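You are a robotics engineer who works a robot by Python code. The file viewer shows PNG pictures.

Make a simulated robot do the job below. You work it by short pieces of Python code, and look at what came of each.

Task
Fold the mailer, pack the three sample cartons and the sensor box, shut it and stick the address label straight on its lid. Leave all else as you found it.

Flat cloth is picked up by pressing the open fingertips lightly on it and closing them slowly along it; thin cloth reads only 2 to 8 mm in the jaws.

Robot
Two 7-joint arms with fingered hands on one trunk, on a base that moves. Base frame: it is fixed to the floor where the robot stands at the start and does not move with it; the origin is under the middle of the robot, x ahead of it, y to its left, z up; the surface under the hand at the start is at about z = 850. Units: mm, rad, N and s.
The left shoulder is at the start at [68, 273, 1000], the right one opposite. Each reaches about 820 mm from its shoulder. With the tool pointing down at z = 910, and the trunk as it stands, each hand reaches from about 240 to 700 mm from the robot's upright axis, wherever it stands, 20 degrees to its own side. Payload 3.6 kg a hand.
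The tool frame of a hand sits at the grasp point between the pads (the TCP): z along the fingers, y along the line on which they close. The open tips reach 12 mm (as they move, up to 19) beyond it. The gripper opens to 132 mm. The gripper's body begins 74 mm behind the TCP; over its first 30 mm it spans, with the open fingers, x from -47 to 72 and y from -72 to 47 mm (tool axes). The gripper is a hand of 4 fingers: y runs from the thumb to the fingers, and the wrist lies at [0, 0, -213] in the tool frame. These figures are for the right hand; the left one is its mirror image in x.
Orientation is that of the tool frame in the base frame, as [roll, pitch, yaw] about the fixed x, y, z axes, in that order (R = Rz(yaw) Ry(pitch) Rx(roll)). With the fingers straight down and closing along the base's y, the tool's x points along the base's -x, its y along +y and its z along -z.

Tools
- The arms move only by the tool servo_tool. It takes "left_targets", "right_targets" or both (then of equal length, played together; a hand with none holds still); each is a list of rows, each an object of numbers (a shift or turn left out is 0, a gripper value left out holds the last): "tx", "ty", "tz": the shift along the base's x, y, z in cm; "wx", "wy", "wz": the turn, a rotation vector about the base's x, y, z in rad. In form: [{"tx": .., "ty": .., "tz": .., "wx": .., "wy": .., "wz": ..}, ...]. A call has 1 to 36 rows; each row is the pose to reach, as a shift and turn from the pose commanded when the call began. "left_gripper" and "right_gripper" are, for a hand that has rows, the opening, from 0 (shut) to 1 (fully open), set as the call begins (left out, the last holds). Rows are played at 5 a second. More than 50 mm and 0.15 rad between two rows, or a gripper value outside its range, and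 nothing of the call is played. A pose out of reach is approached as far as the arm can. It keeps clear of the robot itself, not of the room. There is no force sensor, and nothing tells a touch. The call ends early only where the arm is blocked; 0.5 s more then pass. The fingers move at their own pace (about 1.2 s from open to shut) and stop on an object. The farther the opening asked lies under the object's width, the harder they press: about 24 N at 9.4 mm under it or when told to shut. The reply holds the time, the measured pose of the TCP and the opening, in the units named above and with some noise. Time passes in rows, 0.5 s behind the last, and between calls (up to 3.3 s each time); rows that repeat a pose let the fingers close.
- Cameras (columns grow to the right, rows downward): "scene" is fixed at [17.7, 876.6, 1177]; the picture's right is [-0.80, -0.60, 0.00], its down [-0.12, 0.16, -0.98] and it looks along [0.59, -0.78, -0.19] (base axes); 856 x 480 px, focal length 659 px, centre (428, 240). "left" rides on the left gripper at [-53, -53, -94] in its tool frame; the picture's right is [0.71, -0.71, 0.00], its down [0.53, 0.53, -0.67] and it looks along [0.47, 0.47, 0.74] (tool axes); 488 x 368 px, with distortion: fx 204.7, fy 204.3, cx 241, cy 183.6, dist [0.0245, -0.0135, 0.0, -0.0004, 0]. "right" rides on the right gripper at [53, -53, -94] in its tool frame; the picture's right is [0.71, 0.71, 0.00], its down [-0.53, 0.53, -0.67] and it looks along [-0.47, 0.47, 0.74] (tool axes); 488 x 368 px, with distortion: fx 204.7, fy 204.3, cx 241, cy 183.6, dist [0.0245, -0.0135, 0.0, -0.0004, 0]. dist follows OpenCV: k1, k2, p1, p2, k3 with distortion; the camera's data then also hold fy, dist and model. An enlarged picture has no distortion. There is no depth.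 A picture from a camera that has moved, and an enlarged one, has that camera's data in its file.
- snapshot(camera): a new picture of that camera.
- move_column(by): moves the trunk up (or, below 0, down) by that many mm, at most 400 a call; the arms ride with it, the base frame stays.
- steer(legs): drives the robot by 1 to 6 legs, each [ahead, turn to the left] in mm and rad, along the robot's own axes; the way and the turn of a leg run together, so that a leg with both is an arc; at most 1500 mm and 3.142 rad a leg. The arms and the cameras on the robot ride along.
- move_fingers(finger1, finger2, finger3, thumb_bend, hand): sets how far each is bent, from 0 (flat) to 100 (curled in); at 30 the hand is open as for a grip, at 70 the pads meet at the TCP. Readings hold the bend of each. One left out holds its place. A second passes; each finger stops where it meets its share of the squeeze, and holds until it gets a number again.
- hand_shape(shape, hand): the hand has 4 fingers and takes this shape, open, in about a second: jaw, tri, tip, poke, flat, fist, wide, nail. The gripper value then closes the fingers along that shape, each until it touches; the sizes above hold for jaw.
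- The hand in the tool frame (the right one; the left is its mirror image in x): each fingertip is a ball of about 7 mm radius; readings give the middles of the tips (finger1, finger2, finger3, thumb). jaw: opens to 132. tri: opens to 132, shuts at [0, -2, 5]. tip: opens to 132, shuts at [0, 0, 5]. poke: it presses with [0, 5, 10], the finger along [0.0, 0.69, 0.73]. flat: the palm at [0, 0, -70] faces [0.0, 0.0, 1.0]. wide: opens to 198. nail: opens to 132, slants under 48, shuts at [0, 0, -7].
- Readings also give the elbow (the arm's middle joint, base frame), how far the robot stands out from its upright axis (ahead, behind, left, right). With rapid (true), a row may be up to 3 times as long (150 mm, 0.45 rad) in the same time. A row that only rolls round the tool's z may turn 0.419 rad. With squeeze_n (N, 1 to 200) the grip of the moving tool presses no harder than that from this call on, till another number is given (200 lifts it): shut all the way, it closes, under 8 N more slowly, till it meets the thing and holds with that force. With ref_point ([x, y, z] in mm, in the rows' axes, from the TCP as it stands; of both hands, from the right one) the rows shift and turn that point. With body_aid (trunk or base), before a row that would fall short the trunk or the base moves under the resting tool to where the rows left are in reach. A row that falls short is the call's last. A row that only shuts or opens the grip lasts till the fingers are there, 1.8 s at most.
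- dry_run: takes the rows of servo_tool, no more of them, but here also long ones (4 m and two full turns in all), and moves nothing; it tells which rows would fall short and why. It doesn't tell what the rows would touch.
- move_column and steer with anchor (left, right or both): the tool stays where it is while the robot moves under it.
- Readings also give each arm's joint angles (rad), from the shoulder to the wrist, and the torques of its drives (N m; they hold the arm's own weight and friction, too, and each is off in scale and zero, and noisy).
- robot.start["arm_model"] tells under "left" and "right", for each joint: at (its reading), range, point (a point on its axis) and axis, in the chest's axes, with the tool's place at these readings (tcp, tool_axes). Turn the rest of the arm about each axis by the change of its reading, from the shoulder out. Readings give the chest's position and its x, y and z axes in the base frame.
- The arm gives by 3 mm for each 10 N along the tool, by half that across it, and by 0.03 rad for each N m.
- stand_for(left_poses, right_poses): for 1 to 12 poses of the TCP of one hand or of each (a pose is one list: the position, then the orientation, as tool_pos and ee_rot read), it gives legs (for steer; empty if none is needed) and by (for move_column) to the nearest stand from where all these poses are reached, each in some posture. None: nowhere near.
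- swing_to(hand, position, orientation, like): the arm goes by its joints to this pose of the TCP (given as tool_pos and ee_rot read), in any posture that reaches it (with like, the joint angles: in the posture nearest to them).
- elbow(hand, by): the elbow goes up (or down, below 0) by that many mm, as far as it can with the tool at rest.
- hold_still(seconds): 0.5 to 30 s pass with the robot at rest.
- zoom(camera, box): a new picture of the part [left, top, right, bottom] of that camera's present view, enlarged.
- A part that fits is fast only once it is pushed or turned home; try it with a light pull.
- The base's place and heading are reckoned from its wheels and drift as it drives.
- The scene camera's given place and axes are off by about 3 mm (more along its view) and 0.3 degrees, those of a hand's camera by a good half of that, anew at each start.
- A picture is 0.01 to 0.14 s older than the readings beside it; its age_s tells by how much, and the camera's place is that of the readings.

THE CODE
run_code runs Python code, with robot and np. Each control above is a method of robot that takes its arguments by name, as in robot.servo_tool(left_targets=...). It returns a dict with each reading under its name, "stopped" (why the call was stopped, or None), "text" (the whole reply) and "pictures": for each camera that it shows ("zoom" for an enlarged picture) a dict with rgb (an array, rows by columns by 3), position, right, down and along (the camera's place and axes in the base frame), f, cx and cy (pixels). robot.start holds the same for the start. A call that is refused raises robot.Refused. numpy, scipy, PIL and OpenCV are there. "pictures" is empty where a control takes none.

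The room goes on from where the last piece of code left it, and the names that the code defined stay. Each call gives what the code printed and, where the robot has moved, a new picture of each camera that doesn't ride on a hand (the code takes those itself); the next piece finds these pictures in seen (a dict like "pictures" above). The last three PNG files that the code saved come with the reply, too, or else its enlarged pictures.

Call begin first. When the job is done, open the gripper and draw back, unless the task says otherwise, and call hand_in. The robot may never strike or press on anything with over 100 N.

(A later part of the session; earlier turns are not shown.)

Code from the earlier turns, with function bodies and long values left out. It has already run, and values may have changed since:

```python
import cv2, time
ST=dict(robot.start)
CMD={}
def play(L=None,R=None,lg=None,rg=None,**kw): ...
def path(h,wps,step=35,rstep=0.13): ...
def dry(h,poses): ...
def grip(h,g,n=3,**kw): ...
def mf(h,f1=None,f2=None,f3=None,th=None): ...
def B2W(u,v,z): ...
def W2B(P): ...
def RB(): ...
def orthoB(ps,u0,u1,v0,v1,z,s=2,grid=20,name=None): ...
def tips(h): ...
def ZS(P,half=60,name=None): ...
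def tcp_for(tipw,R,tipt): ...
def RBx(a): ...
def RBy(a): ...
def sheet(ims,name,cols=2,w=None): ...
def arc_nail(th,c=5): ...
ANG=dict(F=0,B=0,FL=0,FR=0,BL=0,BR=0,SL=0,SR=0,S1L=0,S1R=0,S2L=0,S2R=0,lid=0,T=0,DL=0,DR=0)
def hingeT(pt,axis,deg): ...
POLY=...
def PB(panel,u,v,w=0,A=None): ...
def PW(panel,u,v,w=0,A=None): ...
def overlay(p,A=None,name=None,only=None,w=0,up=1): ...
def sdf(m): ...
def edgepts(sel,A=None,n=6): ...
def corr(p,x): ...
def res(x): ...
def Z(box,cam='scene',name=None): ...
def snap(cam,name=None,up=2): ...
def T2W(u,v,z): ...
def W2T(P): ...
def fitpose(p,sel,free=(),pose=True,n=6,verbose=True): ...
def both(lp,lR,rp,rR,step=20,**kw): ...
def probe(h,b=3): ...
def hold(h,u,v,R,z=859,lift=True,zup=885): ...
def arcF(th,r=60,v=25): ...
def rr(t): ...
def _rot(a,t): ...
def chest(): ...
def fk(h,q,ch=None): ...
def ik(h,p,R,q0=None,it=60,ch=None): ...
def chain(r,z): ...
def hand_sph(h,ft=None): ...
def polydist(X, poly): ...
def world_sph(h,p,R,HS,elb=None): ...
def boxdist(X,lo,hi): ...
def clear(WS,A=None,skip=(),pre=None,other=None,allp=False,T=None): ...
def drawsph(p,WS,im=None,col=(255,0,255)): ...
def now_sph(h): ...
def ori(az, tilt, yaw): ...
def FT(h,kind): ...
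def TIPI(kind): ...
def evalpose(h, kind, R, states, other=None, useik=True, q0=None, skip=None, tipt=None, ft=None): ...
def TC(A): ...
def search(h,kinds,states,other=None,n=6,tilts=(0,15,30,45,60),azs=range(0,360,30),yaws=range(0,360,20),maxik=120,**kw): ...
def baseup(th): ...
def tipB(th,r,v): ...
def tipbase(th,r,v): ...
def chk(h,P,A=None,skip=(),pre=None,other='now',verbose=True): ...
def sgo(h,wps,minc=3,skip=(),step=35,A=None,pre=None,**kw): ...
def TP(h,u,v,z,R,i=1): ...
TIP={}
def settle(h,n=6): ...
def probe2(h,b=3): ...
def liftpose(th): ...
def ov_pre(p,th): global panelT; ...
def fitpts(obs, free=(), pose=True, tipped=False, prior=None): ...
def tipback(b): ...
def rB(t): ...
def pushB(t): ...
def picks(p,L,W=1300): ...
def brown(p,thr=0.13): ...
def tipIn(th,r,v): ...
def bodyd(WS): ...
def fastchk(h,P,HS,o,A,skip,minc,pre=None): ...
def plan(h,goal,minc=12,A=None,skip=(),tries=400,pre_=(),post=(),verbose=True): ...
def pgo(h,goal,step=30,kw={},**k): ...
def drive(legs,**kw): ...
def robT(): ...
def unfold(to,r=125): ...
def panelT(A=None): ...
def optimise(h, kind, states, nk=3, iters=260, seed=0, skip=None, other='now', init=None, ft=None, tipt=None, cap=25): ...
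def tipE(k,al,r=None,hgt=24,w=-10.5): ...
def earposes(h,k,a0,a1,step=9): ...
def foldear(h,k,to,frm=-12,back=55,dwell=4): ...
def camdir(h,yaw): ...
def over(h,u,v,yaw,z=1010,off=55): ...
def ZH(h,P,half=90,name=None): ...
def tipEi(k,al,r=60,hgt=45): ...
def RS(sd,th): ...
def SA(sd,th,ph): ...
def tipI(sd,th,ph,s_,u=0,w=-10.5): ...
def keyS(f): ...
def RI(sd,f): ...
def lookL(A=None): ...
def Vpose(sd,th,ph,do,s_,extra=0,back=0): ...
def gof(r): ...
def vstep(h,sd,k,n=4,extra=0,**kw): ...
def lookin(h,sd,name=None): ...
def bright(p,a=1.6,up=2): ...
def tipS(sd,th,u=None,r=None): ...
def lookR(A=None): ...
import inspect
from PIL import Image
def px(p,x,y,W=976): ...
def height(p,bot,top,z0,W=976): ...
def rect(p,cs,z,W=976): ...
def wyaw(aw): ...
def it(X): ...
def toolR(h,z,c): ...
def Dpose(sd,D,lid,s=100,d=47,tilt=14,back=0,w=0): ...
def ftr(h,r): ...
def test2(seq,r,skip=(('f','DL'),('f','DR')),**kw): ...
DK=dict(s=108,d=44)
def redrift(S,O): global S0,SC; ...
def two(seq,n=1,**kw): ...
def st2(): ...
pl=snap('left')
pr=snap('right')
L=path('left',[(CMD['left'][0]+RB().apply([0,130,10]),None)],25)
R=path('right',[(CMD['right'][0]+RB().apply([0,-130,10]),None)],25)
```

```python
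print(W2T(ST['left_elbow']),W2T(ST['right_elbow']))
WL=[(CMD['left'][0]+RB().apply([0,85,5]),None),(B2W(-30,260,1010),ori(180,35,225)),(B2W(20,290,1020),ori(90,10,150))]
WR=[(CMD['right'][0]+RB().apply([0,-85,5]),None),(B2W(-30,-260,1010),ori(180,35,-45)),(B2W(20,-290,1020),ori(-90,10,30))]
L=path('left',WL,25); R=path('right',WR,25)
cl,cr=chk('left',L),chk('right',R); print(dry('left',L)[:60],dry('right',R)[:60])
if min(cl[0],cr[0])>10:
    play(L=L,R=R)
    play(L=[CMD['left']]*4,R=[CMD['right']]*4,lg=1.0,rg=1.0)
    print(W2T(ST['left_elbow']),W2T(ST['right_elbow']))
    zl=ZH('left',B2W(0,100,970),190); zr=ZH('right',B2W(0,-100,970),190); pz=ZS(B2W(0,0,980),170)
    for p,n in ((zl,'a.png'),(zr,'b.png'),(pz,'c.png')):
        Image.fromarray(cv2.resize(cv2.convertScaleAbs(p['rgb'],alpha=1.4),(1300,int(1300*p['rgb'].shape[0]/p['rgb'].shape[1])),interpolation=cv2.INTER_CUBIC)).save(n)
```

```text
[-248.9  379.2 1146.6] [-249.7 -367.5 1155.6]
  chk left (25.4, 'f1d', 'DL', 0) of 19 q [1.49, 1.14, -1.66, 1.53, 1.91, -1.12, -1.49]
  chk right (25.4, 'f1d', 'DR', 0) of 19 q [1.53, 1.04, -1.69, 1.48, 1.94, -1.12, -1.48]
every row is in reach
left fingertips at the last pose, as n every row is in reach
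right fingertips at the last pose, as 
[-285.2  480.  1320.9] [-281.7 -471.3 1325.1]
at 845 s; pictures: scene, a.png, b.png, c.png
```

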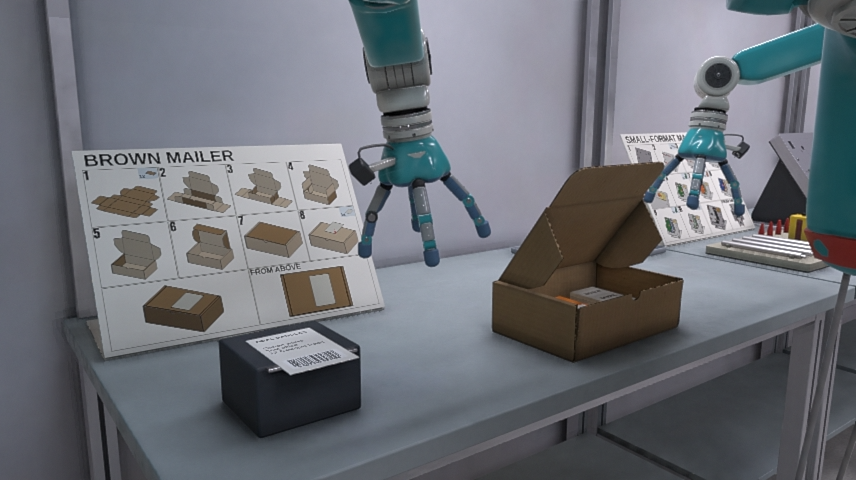

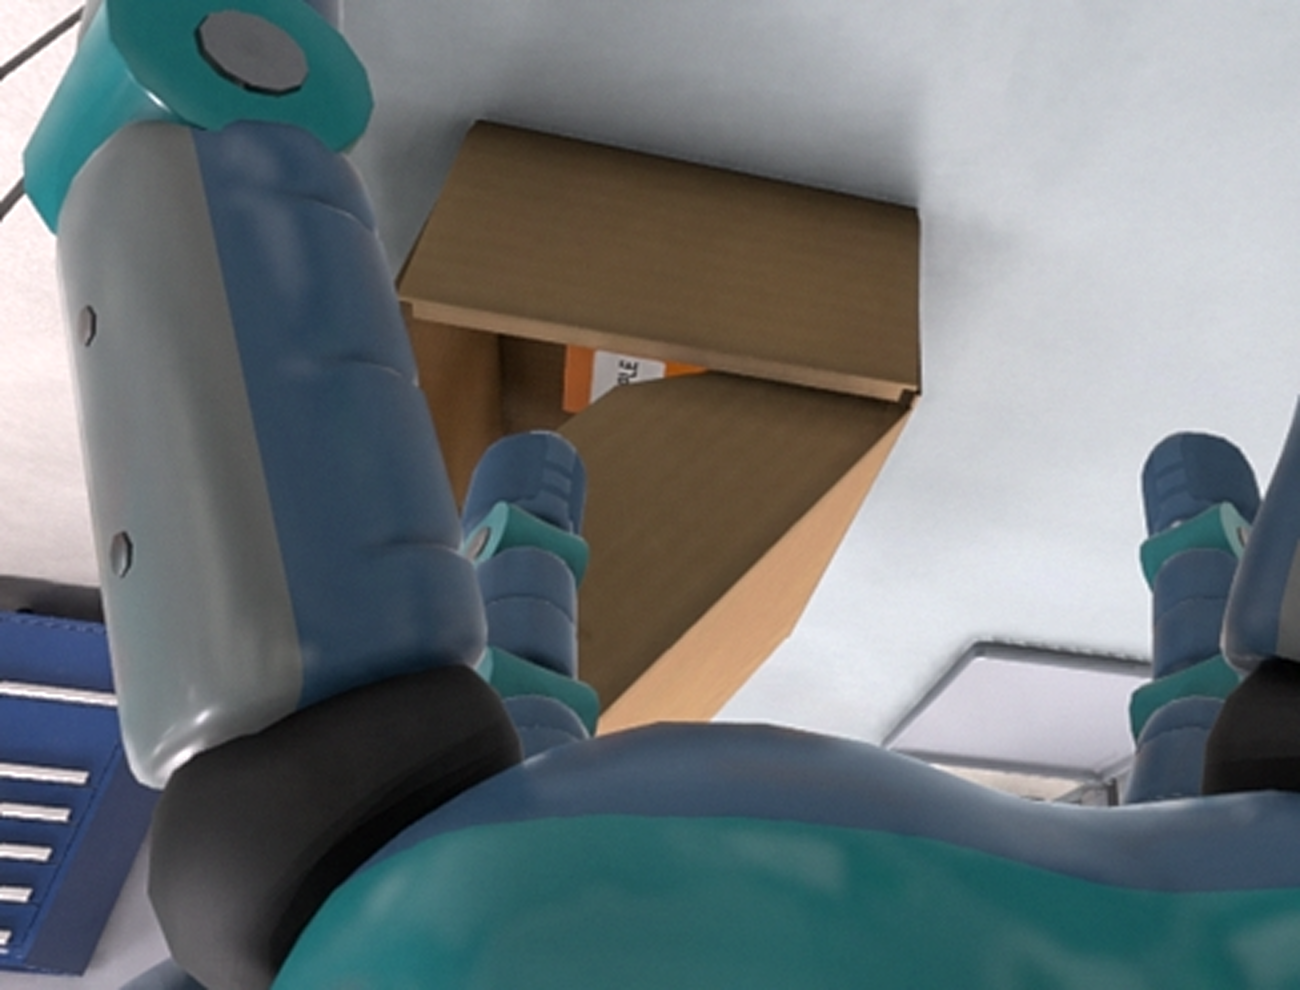

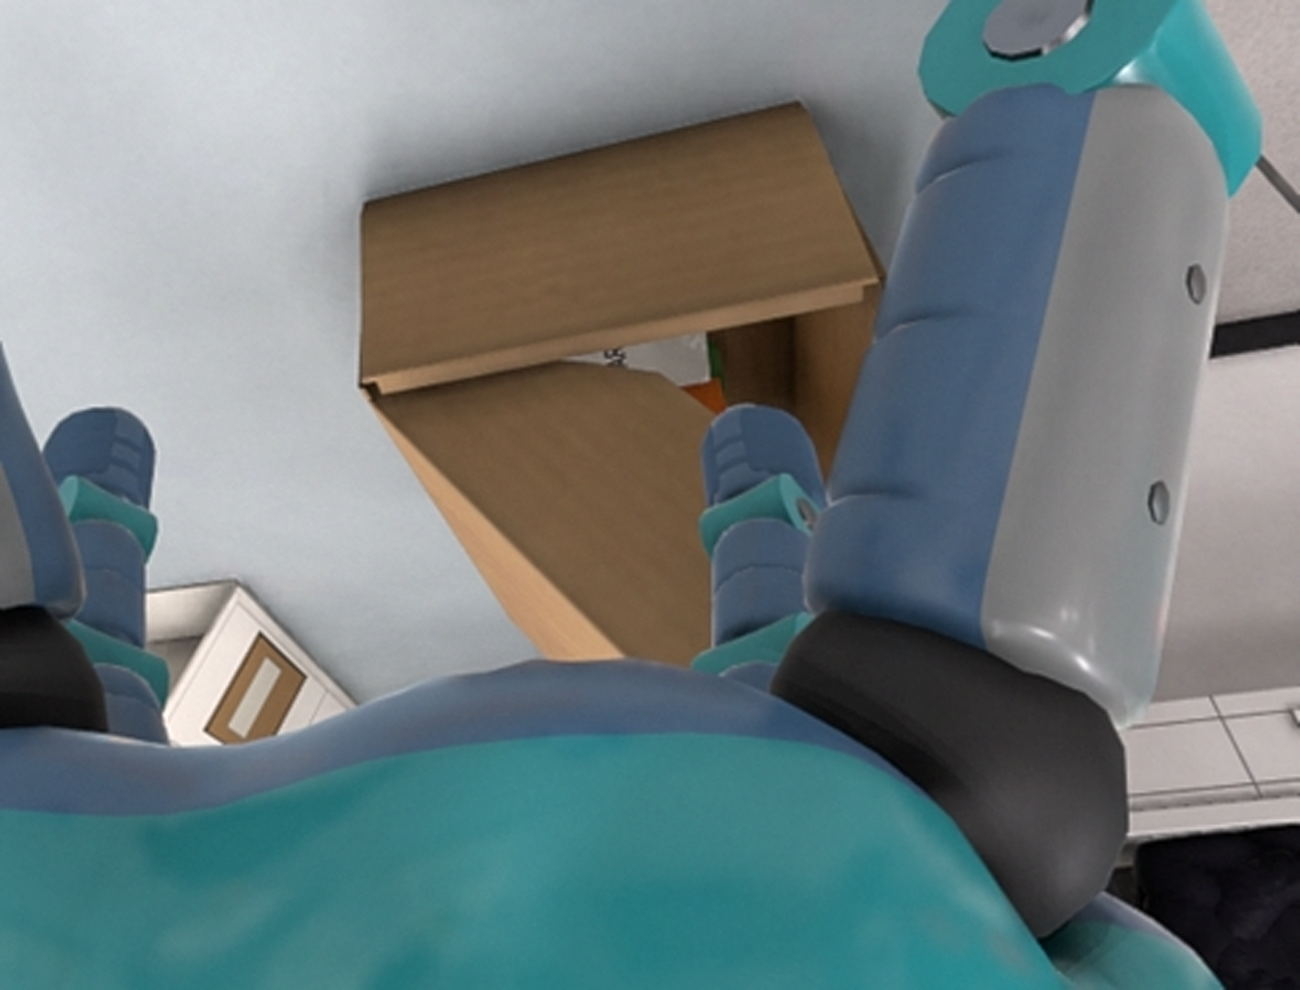

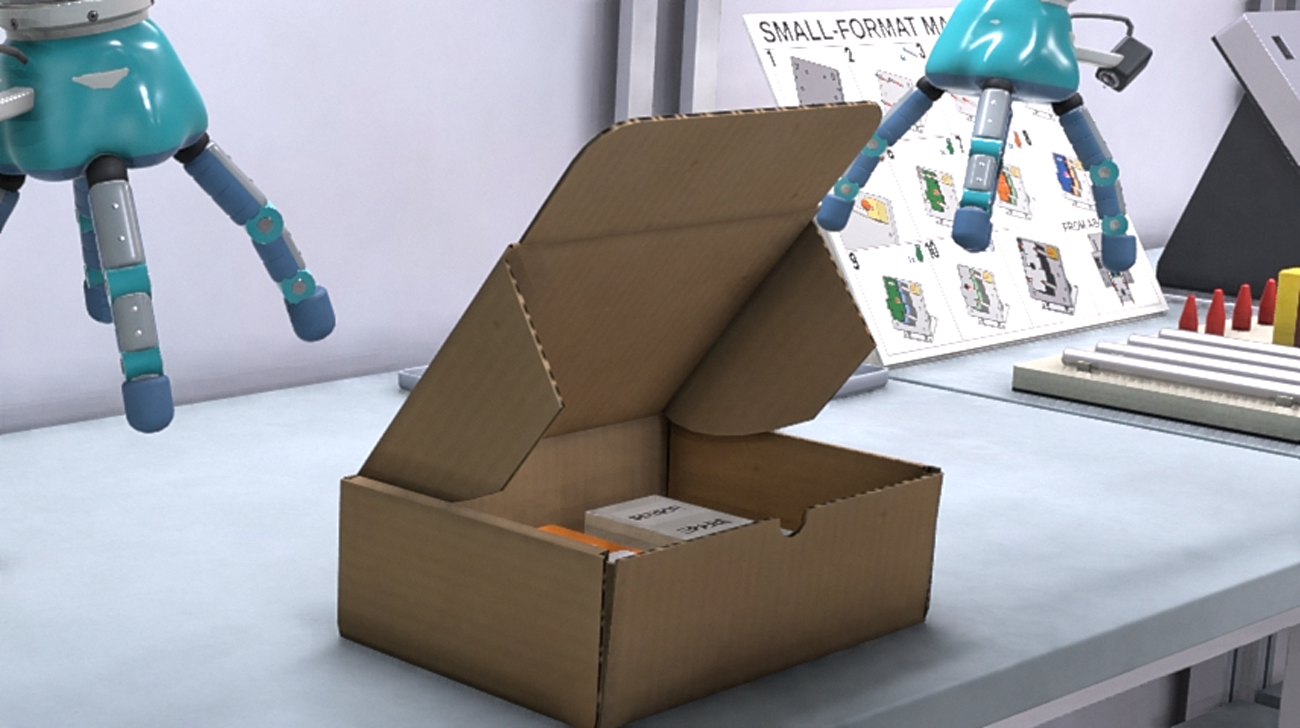

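```python
obs=picks(pz,[('lid',300,109.5,-1,512,244),('DL',270.5,175,0,564,404),('DL',216.5,175,0,500,490),('DR',270.5,-175,0,875,343),('DR',216.5,-175,0,814,418),
 ('base',76.5,122.5,-1.5,339,636),('base',-77,-122,-1.5,926,621),('SL',76.5,195.5,-1.5,342,478),('SL',-76.5,195.5,-1.5,603,553),('F',-151,117.5,-1,613,561),('F',-151,-117.5,-1,942,474)])
obs+=picks(zl,[('base',-76.5,122.5,-1,477,121),('base',76.5,122.5,-1,918,210),('SL',76.5,195.5,-1.5,920,393),('SL',-76.5,195.5,-1.5,398,293)])
obs+=picks(zr,[('base',76.5,-122.5,-1,364,203),('base',-76.5,-122.5,-1,801,102),('SR',76.5,-195.5,-1.5,360,384),('SR',-76.5,-195.5,-1.5,878,279)])
fitpts(obs,free=('lid','B','F','DL','DR'))
overlay(pz,ANG,'a.png',only=('F','B','SR','SL','lid','T','DL','DR'),up=1.5)
print(PB('lid',151,0,0),PB('lid',300,0,0),PB('T',367,0,0),PB('F',-151,0,1.5))
```

```text
box [-66.9   2.3] a -14.70 {'lid': 39.3, 'B': 87.5, 'F': 88.0, 'DL': 86.4, 'DR': 87.3} res mm [0.0, -0.3, -0.5, 0.3, 0.4, -0.6, 0.8, 0.2, -0.7, 0.1, 1.0, -0.5, 0.7, -0.9, 1.4, 0.5, -0.0, 1.4, 2.0, -1.8, -0.7, -1.8, 1.4, -2.1, 1.4, -1.9, -0.4, -3.3, 2.4, -0.1, -0.8, -0.4, 0.6, -0.7, 1.1, -0.9, -0.2, 0.5]
[ 79.8   0.  927.4] [  -9.6    0.  1046.7] [ -49.8    0.  1100.3] [-77.6   0.  927.5]
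at 845 s; pictures: a.png
```

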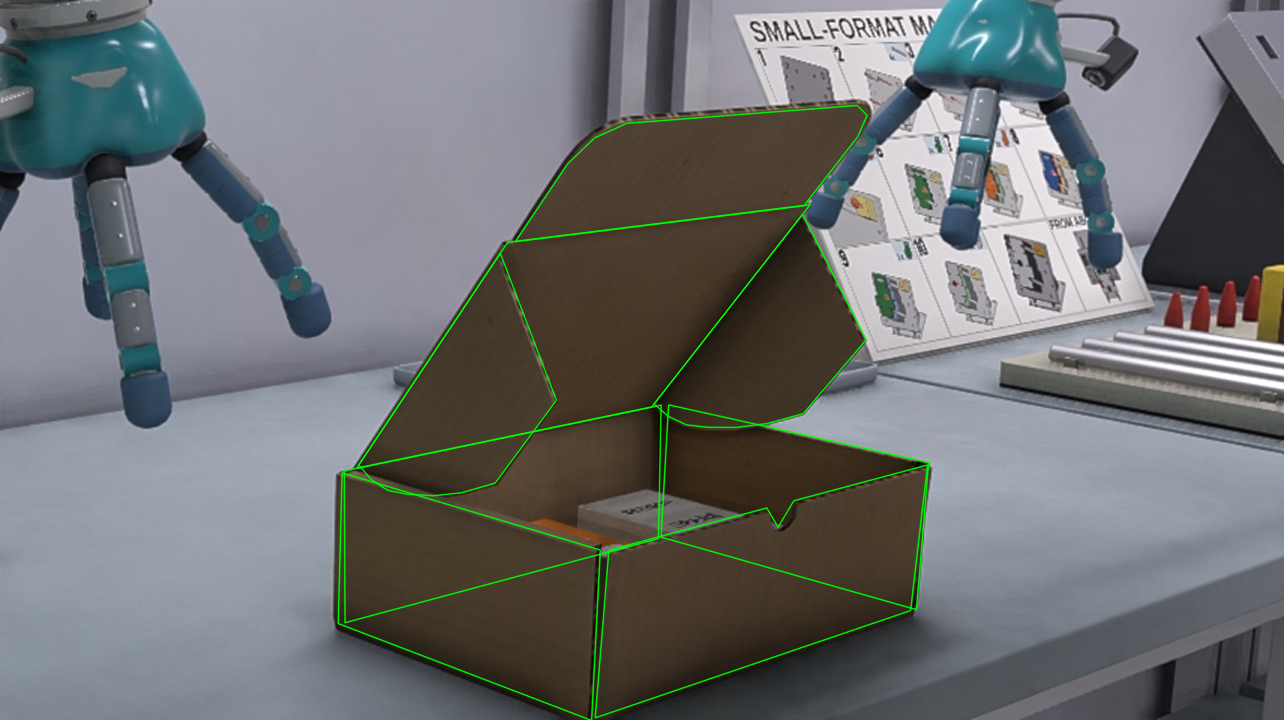

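```python
POLY['T']=[(300,-104.5),(300,104.5),(347,104.5),(361,98),(368,83),(368,-83),(361,-98),(347,-104.5)]
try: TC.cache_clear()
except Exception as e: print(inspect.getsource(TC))
def Tpose(T_,lid,beta=50,v=-70,d=46,back=0,lag=0,cam='n',h='right',w=0):
    sg=-1 if h=='right' else 1
    M=panelT({'T':T_-lag,'lid':lid})['T']; eu=M[:3,0]; ev=sg*M[:3,1]; ew=M[:3,2]; b=np.radians(beta)
    c={'n':-ew,'p':eu*np.sin(b)-ev*np.cos(b),'q':-eu*np.sin(b)+ev*np.cos(b)}[cam]
    R=toolR(h,-(eu*np.cos(b)+ev*np.sin(b)),c)
    return tcp_for(B2W(*PB('T',300+d,v,w,{'T':T_,'lid':lid})),R,[0,0,5+back]),R
h='right'; HS=hand_sph(h,ftr(h,8)); o=now_sph('left')
for cam in ('n','q'):
  for beta in (30,45,60):
    for v in (-60,-85):
        q=None; out=[]
        for T_ in (0,30,60,80,95,108):
            p,R=Tpose(T_,39.3,beta,v,48,cam=cam); q,e,PP=ik(h,p,R,q,it=150); A=dict(ANG); A['T']=T_
            c=clear(world_sph(h,p,R,HS,PP[3]),A,(('f','T'),),other=o); out.append('%d:%.0f %s-%s%s'%(T_,c[0],c[1],c[2],' IK' if e>5e-3 else ''))
        print(cam,beta,v,out,np.round(q,1))
```

```text
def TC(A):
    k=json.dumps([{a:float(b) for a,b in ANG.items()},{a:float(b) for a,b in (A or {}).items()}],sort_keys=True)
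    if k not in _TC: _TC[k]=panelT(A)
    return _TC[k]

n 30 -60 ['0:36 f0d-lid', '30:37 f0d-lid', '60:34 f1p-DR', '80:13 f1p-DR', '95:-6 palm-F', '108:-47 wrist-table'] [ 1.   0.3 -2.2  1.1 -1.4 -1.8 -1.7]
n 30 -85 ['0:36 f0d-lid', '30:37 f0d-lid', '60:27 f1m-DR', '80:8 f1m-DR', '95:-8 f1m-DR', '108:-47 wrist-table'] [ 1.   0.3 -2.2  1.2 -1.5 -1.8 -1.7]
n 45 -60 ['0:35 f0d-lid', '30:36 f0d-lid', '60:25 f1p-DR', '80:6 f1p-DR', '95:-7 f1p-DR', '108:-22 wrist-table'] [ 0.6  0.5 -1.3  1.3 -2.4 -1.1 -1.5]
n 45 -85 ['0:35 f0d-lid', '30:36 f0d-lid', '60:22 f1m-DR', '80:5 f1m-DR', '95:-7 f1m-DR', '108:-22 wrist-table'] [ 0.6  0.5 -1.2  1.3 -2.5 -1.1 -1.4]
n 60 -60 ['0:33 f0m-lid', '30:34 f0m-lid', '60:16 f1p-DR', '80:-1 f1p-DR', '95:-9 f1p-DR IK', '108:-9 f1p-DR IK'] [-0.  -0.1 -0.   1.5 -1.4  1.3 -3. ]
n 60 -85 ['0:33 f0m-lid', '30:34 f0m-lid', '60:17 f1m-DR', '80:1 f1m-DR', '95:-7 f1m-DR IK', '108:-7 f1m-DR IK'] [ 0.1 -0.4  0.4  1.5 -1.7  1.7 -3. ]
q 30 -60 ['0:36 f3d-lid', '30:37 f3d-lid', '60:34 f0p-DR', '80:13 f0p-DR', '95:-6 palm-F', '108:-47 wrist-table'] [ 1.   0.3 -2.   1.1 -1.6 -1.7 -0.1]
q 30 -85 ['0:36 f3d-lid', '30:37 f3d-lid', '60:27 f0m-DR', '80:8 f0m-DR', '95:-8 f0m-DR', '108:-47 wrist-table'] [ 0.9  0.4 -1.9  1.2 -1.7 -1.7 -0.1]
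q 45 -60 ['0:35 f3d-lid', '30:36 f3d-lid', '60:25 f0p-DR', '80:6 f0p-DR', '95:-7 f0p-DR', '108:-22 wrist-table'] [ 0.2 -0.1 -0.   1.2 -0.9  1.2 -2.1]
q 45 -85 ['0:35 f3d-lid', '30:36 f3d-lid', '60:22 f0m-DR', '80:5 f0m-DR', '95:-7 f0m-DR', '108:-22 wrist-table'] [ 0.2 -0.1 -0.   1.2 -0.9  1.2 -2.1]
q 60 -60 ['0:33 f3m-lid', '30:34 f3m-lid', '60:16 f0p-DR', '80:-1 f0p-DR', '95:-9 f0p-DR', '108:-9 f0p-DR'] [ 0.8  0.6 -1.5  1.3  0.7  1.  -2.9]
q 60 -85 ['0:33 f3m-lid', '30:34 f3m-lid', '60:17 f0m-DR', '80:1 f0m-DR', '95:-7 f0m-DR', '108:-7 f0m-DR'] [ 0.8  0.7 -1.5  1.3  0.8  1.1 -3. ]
at 845 s; pictures: none, as the robot has not moved
```

```python
TK=dict(beta=35,v=-45,d=48)
h='right'
grip(h,gof(28),5)
g=Tpose(0,39.3,back=42,**TK)
P=[g]+[Tpose(T_,39.3,**TK) for T_ in range(0,84,6)]
print(chk(h,[g]))
pgo(h,g,minc=8)
print(dry(h,P))
pr=snap('right')
Image.fromarray(overlay(pr,ANG,up=2,only=('T','lid','F'))).save('b.png')
overlay(ZS(B2W(-20,0,1030),150),ANG,'a.png',only=('F','B','SR','SL','lid','T','DL','DR'),up=1.5)
print(ST['right_joint angles'],W2B(ST['right_tool_pos'])-W2B(CMD[h][0]))
```

```text
chk right (9.5, 'f0d', 'T', 0) of 1 q [1.79, 1.03, -1.82, 2.26, 0.69, -0.54, -1.96]
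(9.5, 'f0d', 'T', 0)
  plan right try 3 spare 5.6 n 34
every row is in reach
right fingertips at the last pose, as now bent (base frame): [[332.0, -70.0, 1048.0], [347.0, -73.0, 1013.0], [336.0, -38.0, 1003.0], [321.0, -34.0, 1038.0]]
[0.574, 0.147, -0.264, 2.227, 0.651, -1.773, 3.009] [-0.6  1.7 -3.6]
at 855 s; pictures: scene, b.png, a.png
```

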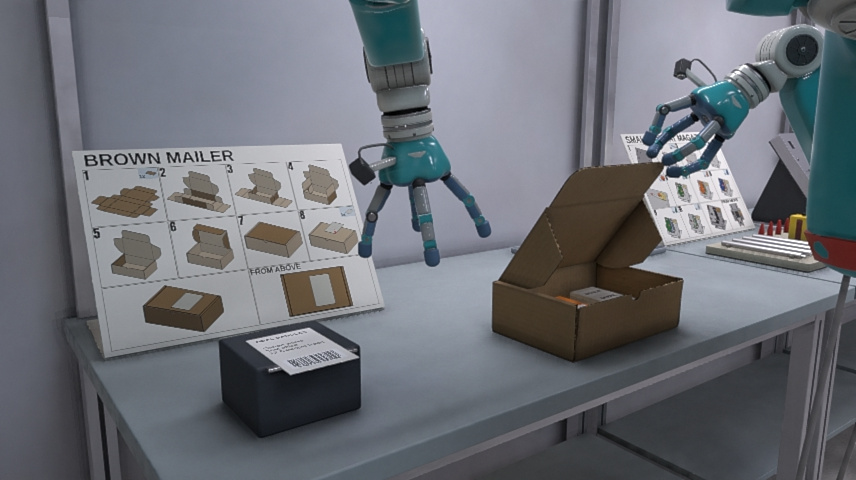

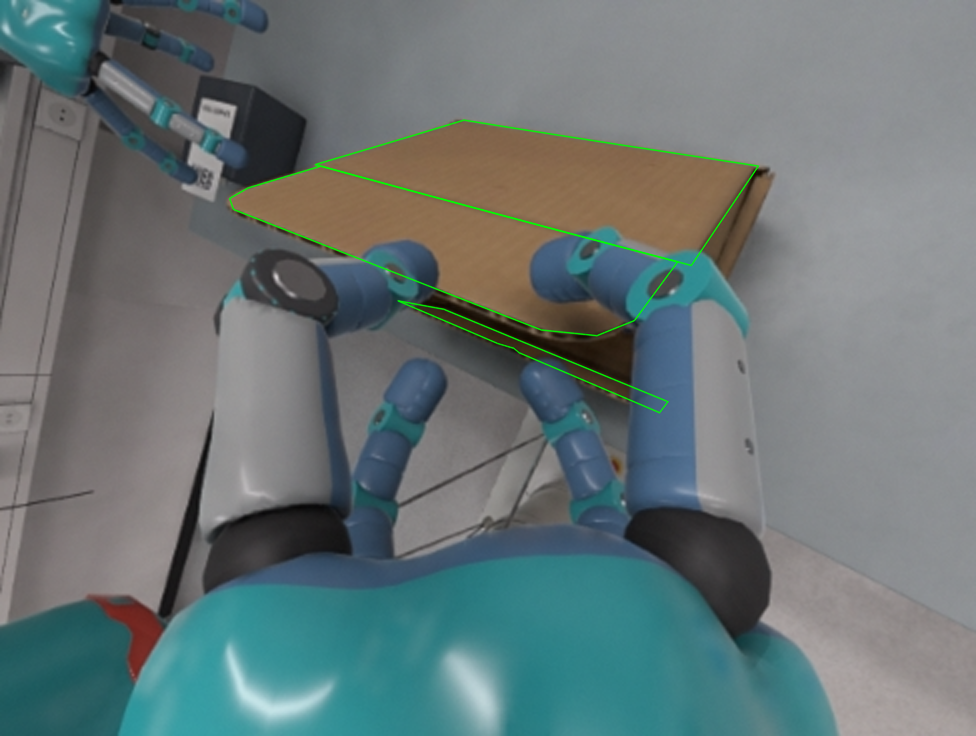

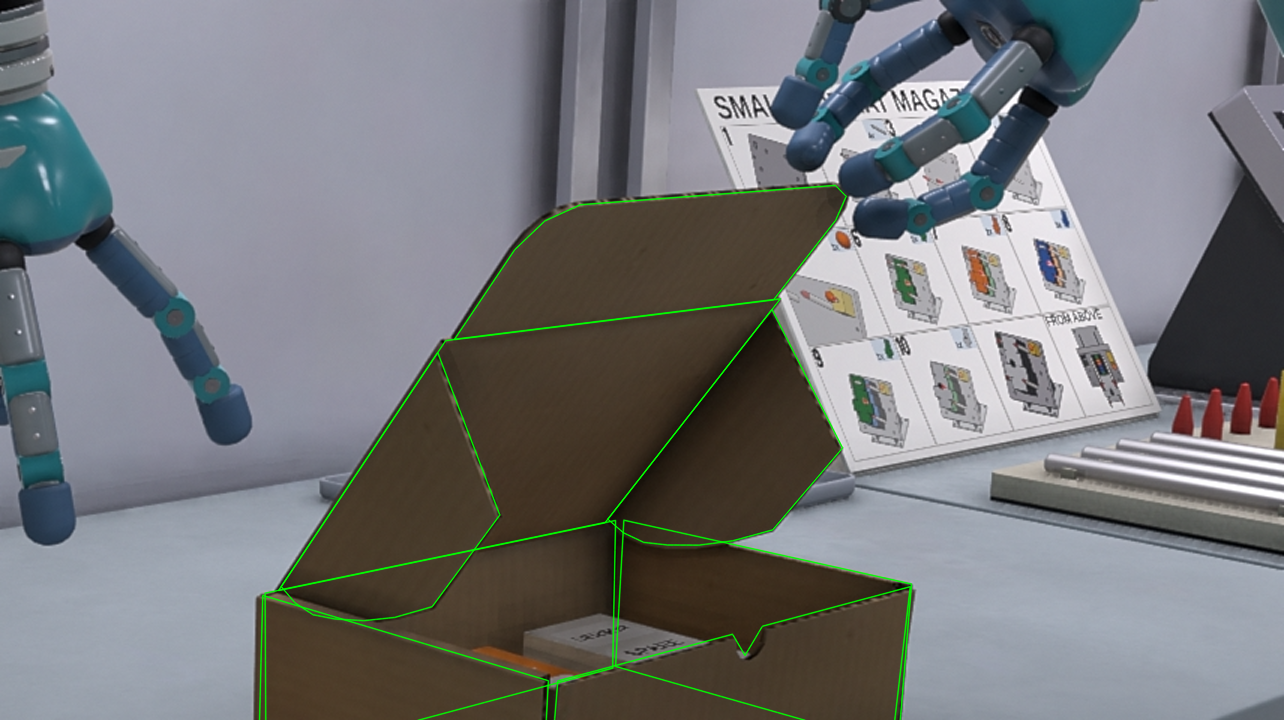

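```python
h='right'
for cam in 'pq': print(cam,(CMD[h][1].inv()*Tpose(0,39.3,cam=cam,**TK)[1]).as_rotvec())
cam=[c for c in 'pq' if (CMD[h][1].inv()*Tpose(0,39.3,cam=c,**TK)[1]).as_rotvec()[2]<0][0]
W=[Tpose(0,39.3,back=58,**TK),Tpose(0,39.3,back=58,cam=cam,**TK),Tpose(0,39.3,back=42,cam=cam,**TK)]
P=path(h,W,25); print(cam,chk(h,P),dry(h,P)[:200])
P2=[Tpose(T_,39.3,cam=cam,**TK) for T_ in range(0,84,6)]
print(dry(h,P+P2)[:300])
q=np.array(ST['right_joint angles'])
for p,R in P: q,e,PP=ik(h,p,R,q)
HS=hand_sph(h,ftr(h,8))
for T_,(p,R) in zip(range(0,84,6),P2):
    q,e,PP=ik(h,p,R,q); A=dict(ANG); A['T']=T_
    c=clear(world_sph(h,p,R,HS,PP[3]),A,(('f','T'),),other=now_sph('left')); print(T_,round(c[0]),c[1],c[2],np.round(q,1),W2T(PP[3]).round(0),W2T(PP[5]).round(0))
```

```text
p [ 0.   0.  -1.6]
q [ 0.  -0.   1.6]
  chk right (9.5, 'f1d', 'T', 14) of 15 q [0.71, 0.5, -0.5, 2.23, 0.84, -1.49, 1.74]
p (9.5, 'f1d', 'T', 14) every row is in reach
right fingertips at the last pose, as now bent (base frame): [[335.0, -62.0, 1132.0], [339.0, -96.0, 1114.0], [310.0, -88.0, 1091.0], [305.0, -55.0, 1109.0]]
every row is in reach
right fingertips at the last pose, as now bent (base frame): [[320.0, -33.0, 1039.0], [332.0, -69.0, 1047.0], [347.0, -73.0, 1013.0], [336.0, -38.0, 1003.0]]
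0 35 palm T [ 0.7  0.4 -0.6  2.1  0.8 -1.4  1.7] [-314. -384. 1063.] [-208. -171. 1228.]
6 35 palm T [ 0.7  0.5 -0.6  2.2  0.6 -1.3  1.7] [-327. -390. 1053.] [-227. -171. 1213.]
12 35 palm T [ 0.6  0.5 -0.6  2.2  0.5 -1.3  1.7] [-342. -396. 1042.] [-243. -171. 1196.]
18 35 palm T [ 0.5  0.5 -0.7  2.2  0.4 -1.2  1.6] [-358. -401. 1031.] [-258. -172. 1177.]
24 35 palm T [ 0.5  0.5 -0.7  2.3  0.3 -1.1  1.6] [-376. -404. 1021.] [-270. -172. 1157.]
30 35 palm T [ 0.4  0.5 -0.7  2.3  0.1 -1.   1.6] [-395. -407. 1011.] [-281. -172. 1136.]
36 35 palm T [ 0.4  0.5 -0.8  2.2  0.  -0.9  1.5] [-414. -408. 1001.] [-289. -172. 1114.]
42 35 palm T [ 0.3  0.5 -0.8  2.2 -0.1 -0.7  1.5] [-434. -406.  992.] [-295. -173. 1091.]
48 35 palm T [ 0.2  0.4 -0.8  2.2 -0.2 -0.6  1.5] [-454. -402.  983.] [-298. -173. 1067.]
54 35 palm T [ 0.2  0.4 -0.8  2.1 -0.4 -0.4  1.5] [-474. -392.  974.] [-299. -173. 1044.]
60 35 palm T [ 0.1  0.3 -0.7  2.  -0.5 -0.3  1.5] [-495. -377.  965.] [-298. -173. 1020.]
66 33 f2p DR [ 0.   0.3 -0.6  2.  -0.6 -0.1  1.5] [-516. -353.  956.] [-294. -173.  997.]
72 28 f2p DR [-0.   0.2 -0.6  1.9 -0.7  0.1  1.4] [-533. -324.  950.] [-287. -172.  974.]
78 22 f2p DR [-0.1  0.1 -0.5  1.8 -0.7  0.3  1.3] [-541. -295.  948.] [-278. -172.  952.]
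at 855 s; pictures: scene
```

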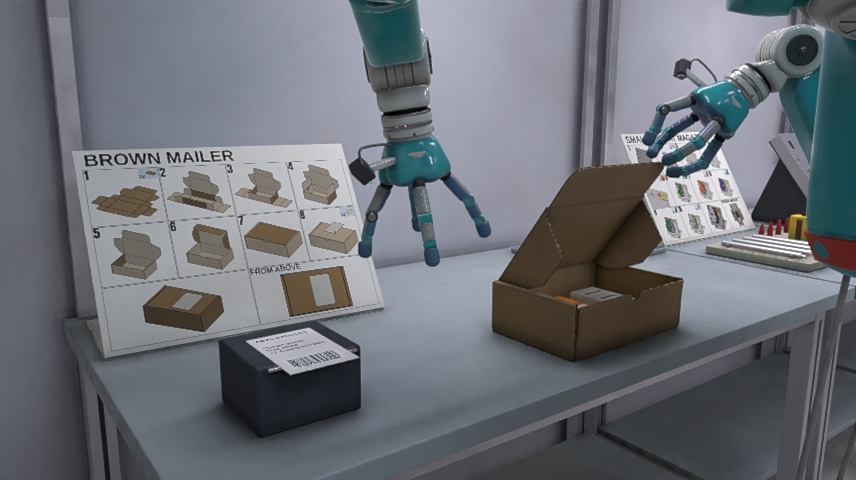

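```python
TK['cam']='p'; h='right'
play(R=P)
pr=snap('right'); im0=overlay(pr,ANG,up=2,only=('T','lid','F'))
play(R=[Tpose(0,39.3,back=b,**TK) for b in (32,22,12,5,0,0)])
print(W2B(ST['right_tool_pos'])-W2B(CMD[h][0]))
grip(h,0.0,5)
print(ST['right_grip_width'],ST['right_fingertips'])
play(R=[Tpose(T_,39.3,**TK) for T_ in (3,6,10,14,18,22,26,30,30)])
ANG['T']=30
print(W2B(ST['right_tool_pos'])-W2B(CMD[h][0]),np.round(ST['right_joint angles'],1))
pr=snap('right')
sheet([im0,overlay(pr,ANG,up=2,only=('T','lid','F'))],'b.png',2,800)
overlay(ZS(B2W(-20,0,990),160),ANG,'a.png',only=('F','B','SR','SL','lid','T','DL','DR'),up=1.5)
```

```text
[-0.8  0.9  0.2]
2.4 [[9.4, 0.0, 3.9], [-0.6, 8.3, 5.1], [-6.7, 0.4, 4.8], [0.1, -5.8, 5.4]]
[-3.4  1.3 -1.3] [ 0.4  0.5 -0.8  2.3  0.1 -1.   1.6]
at 864 s; pictures: scene, b.png, a.png
```

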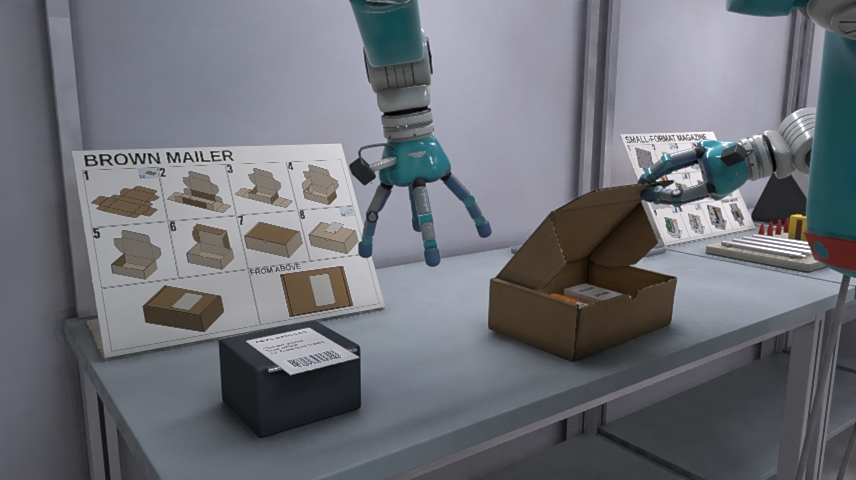

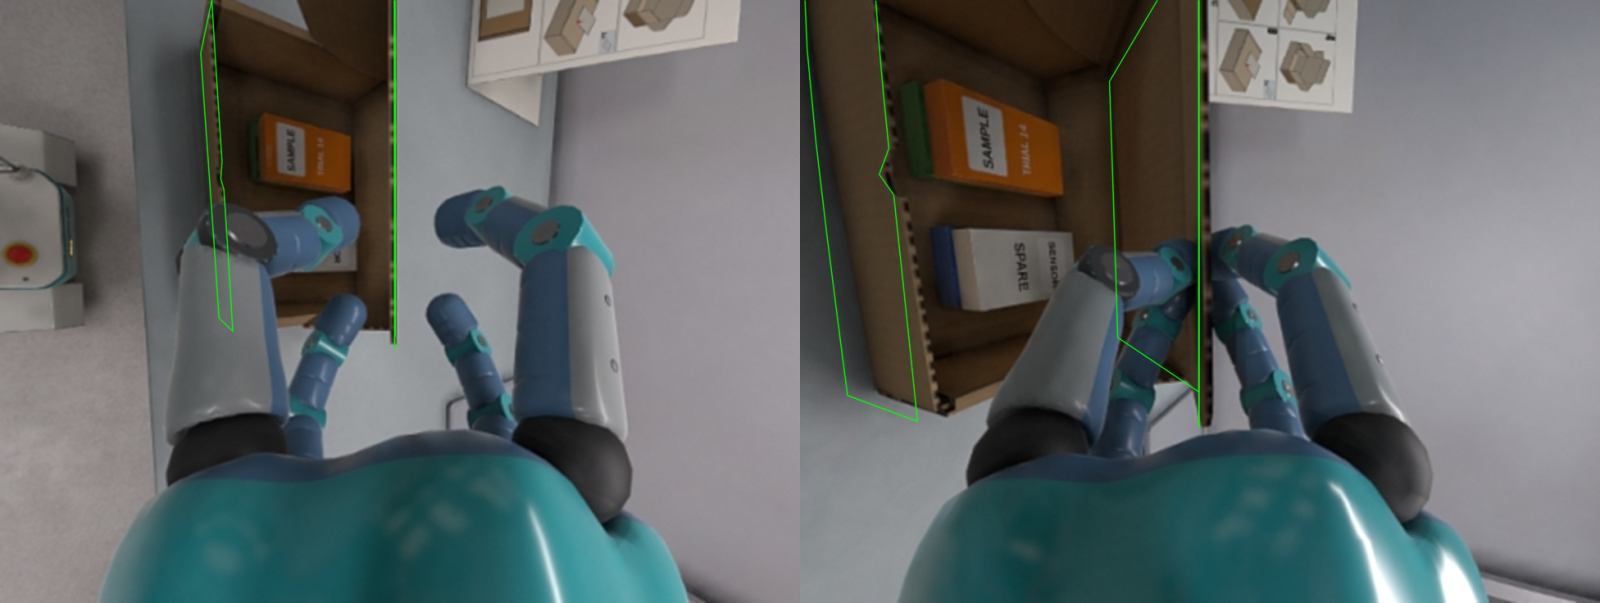

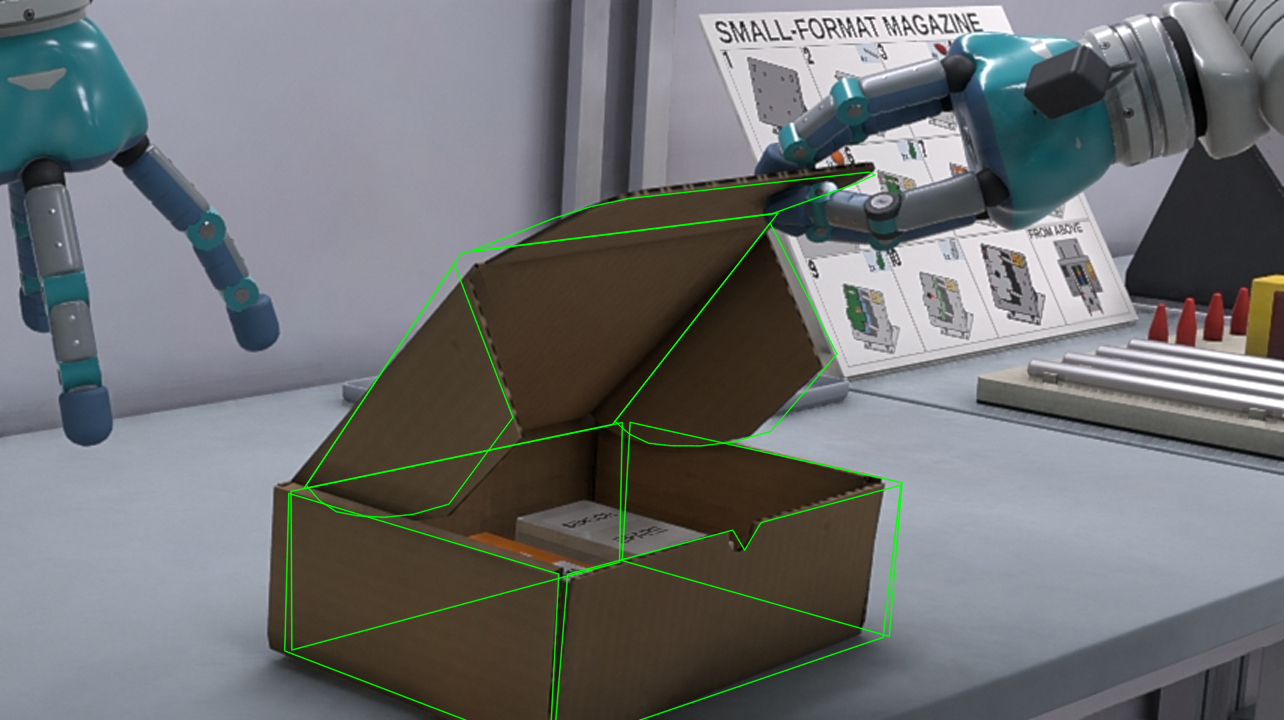

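```python
h='right'
play(R=[Tpose(T_,39.3,**TK) for T_ in (26,22,18,14,10,6,3,1,1)])
grip(h,gof(28),4)
play(R=[Tpose(1,39.3,back=b,**TK) for b in (10,22,34,46,58)])
ANG['T']=0
pz=ZS(B2W(0,0,980),170)
Image.fromarray(cv2.resize(cv2.convertScaleAbs(pz['rgb'],alpha=1.4),(1300,729),interpolation=cv2.INTER_CUBIC)).save('c.png')
overlay(pz,ANG,'a.png',only=('F','B','SR','SL','lid','T','DL','DR'),up=1.5)
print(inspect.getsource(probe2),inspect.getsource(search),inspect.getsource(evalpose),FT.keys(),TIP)
```

```text
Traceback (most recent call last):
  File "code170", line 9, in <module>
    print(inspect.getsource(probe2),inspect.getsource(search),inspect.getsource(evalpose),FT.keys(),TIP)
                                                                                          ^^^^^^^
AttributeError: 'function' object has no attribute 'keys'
at 870 s; pictures: scene, c.png, a.png
```

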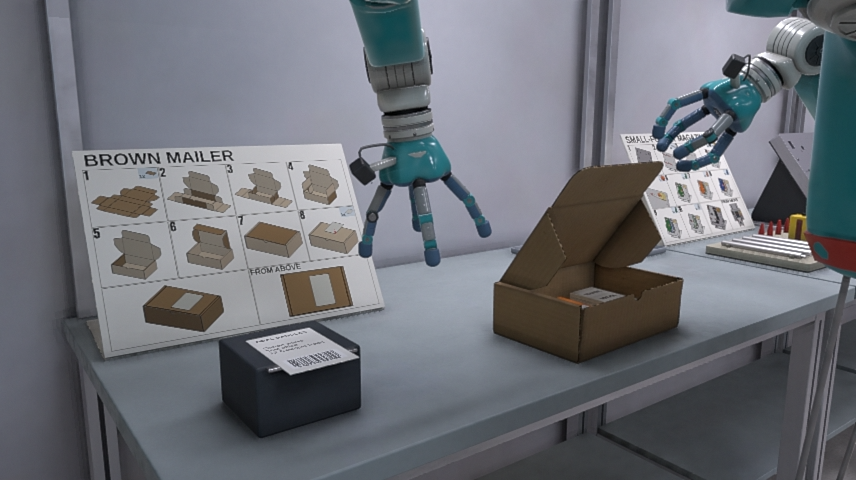

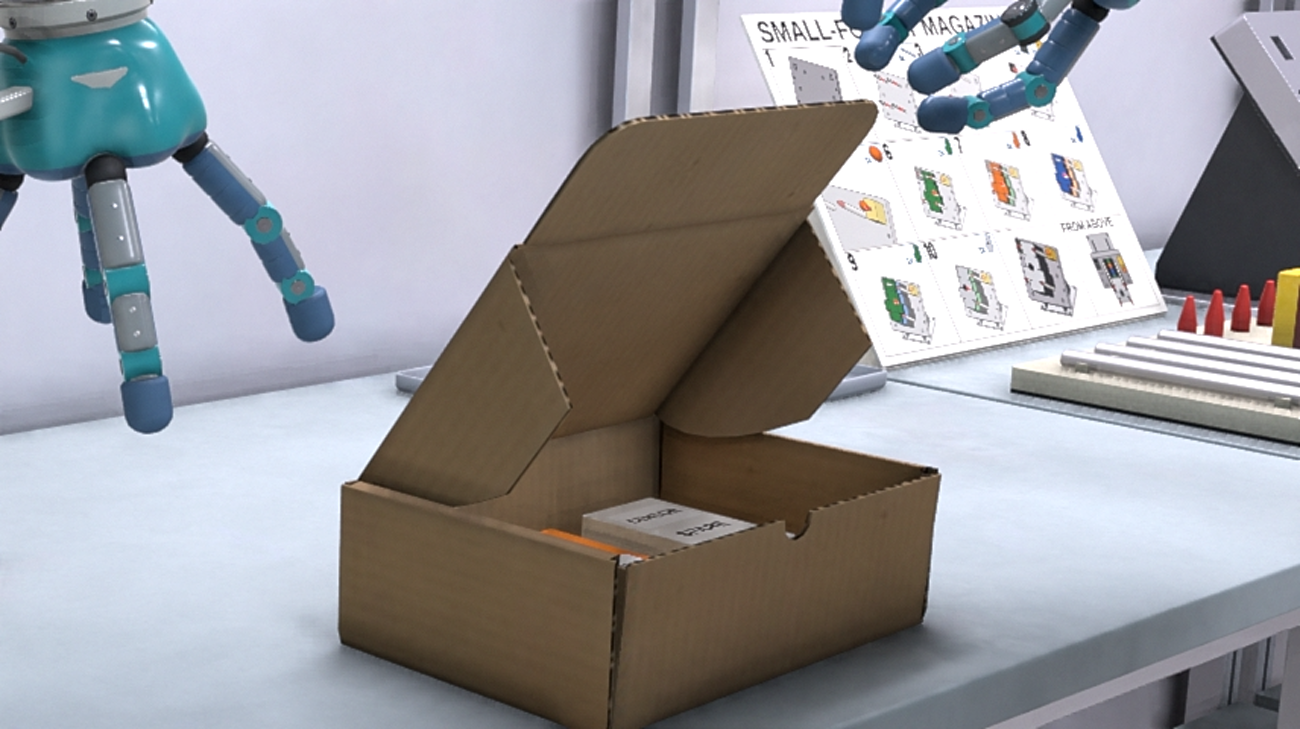

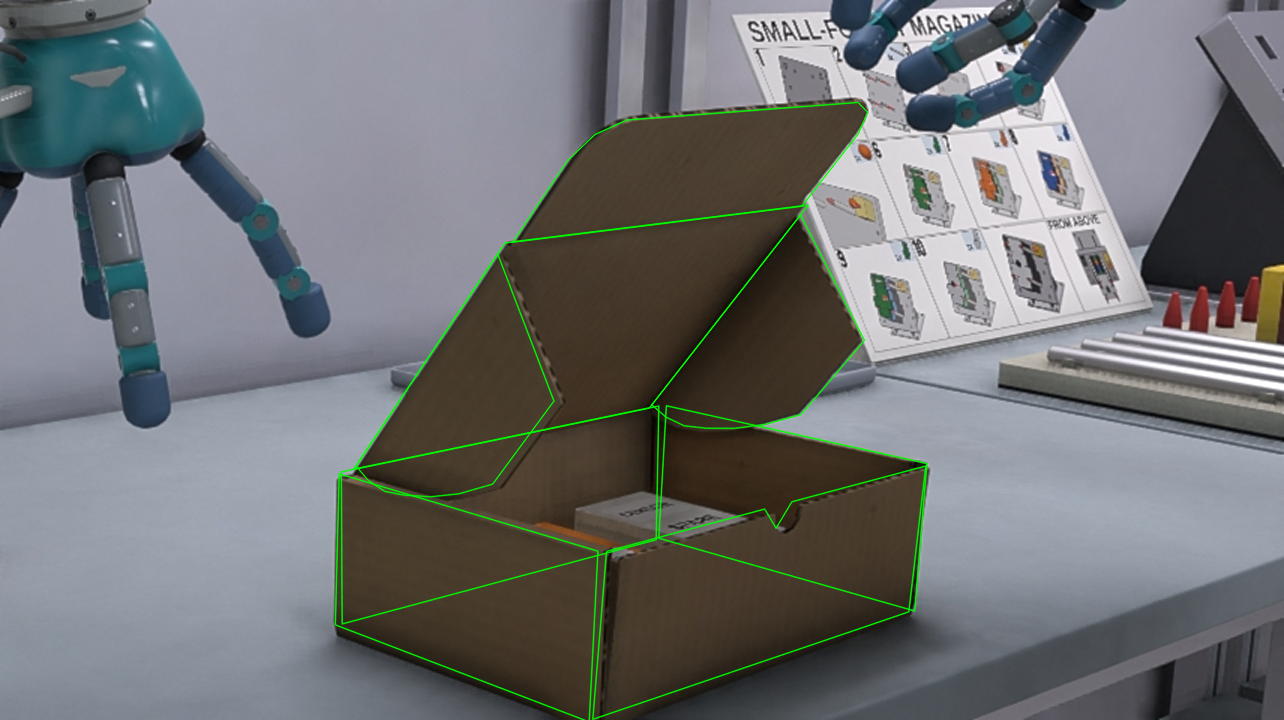

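```python
obs=picks(pz,[('lid',300,109.5,-1,516,245),('DL',270.5,175,0,571,408),('DL',216.5,175,0,507,493),('DR',270.5,-175,0,870,344),('DR',216.5,-175,0,810,418),
 ('base',76.5,122.5,-1.5,339,642),('base',-77,-122,-1.5,923,622),('SL',76.5,195.5,-1.5,342,484),('SL',-76.5,195.5,-1.5,616,559),('F',-151,117.5,-1,626,567),('F',-151,-117.5,-1,940,475)])
fitpts(obs,free=('lid','B','F'))
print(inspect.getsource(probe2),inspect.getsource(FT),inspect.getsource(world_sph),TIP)
print(robT(),W2B(np.r_[ST['robot x, y, heading'][:2],0]))
```

```text
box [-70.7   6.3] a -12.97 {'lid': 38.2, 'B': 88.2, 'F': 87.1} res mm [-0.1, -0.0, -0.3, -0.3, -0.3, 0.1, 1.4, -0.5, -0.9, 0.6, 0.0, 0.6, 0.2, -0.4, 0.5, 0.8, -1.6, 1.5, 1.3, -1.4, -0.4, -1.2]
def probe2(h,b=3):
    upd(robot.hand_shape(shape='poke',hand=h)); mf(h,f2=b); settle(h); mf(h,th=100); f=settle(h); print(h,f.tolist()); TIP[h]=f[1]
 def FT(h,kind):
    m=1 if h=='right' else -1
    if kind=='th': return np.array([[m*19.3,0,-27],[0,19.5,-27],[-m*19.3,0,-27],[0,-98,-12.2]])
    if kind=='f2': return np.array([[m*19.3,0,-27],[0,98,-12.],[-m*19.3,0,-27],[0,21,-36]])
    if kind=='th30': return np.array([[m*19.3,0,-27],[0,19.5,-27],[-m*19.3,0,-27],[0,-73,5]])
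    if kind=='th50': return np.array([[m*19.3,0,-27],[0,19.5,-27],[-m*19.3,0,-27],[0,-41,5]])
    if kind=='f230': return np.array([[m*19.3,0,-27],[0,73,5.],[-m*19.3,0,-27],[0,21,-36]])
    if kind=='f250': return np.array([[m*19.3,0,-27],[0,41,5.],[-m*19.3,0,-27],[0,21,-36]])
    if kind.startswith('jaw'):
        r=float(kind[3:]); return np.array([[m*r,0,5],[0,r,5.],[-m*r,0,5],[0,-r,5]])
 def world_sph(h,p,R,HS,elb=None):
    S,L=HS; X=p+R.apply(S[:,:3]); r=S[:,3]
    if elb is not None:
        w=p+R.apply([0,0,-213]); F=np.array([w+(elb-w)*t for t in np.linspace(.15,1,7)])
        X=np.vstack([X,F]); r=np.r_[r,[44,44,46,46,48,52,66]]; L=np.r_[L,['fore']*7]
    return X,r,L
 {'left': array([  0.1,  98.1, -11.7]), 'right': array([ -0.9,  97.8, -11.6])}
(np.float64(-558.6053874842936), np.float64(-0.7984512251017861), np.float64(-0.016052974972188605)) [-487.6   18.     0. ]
at 870 s; pictures: none, as the robot has not moved
```

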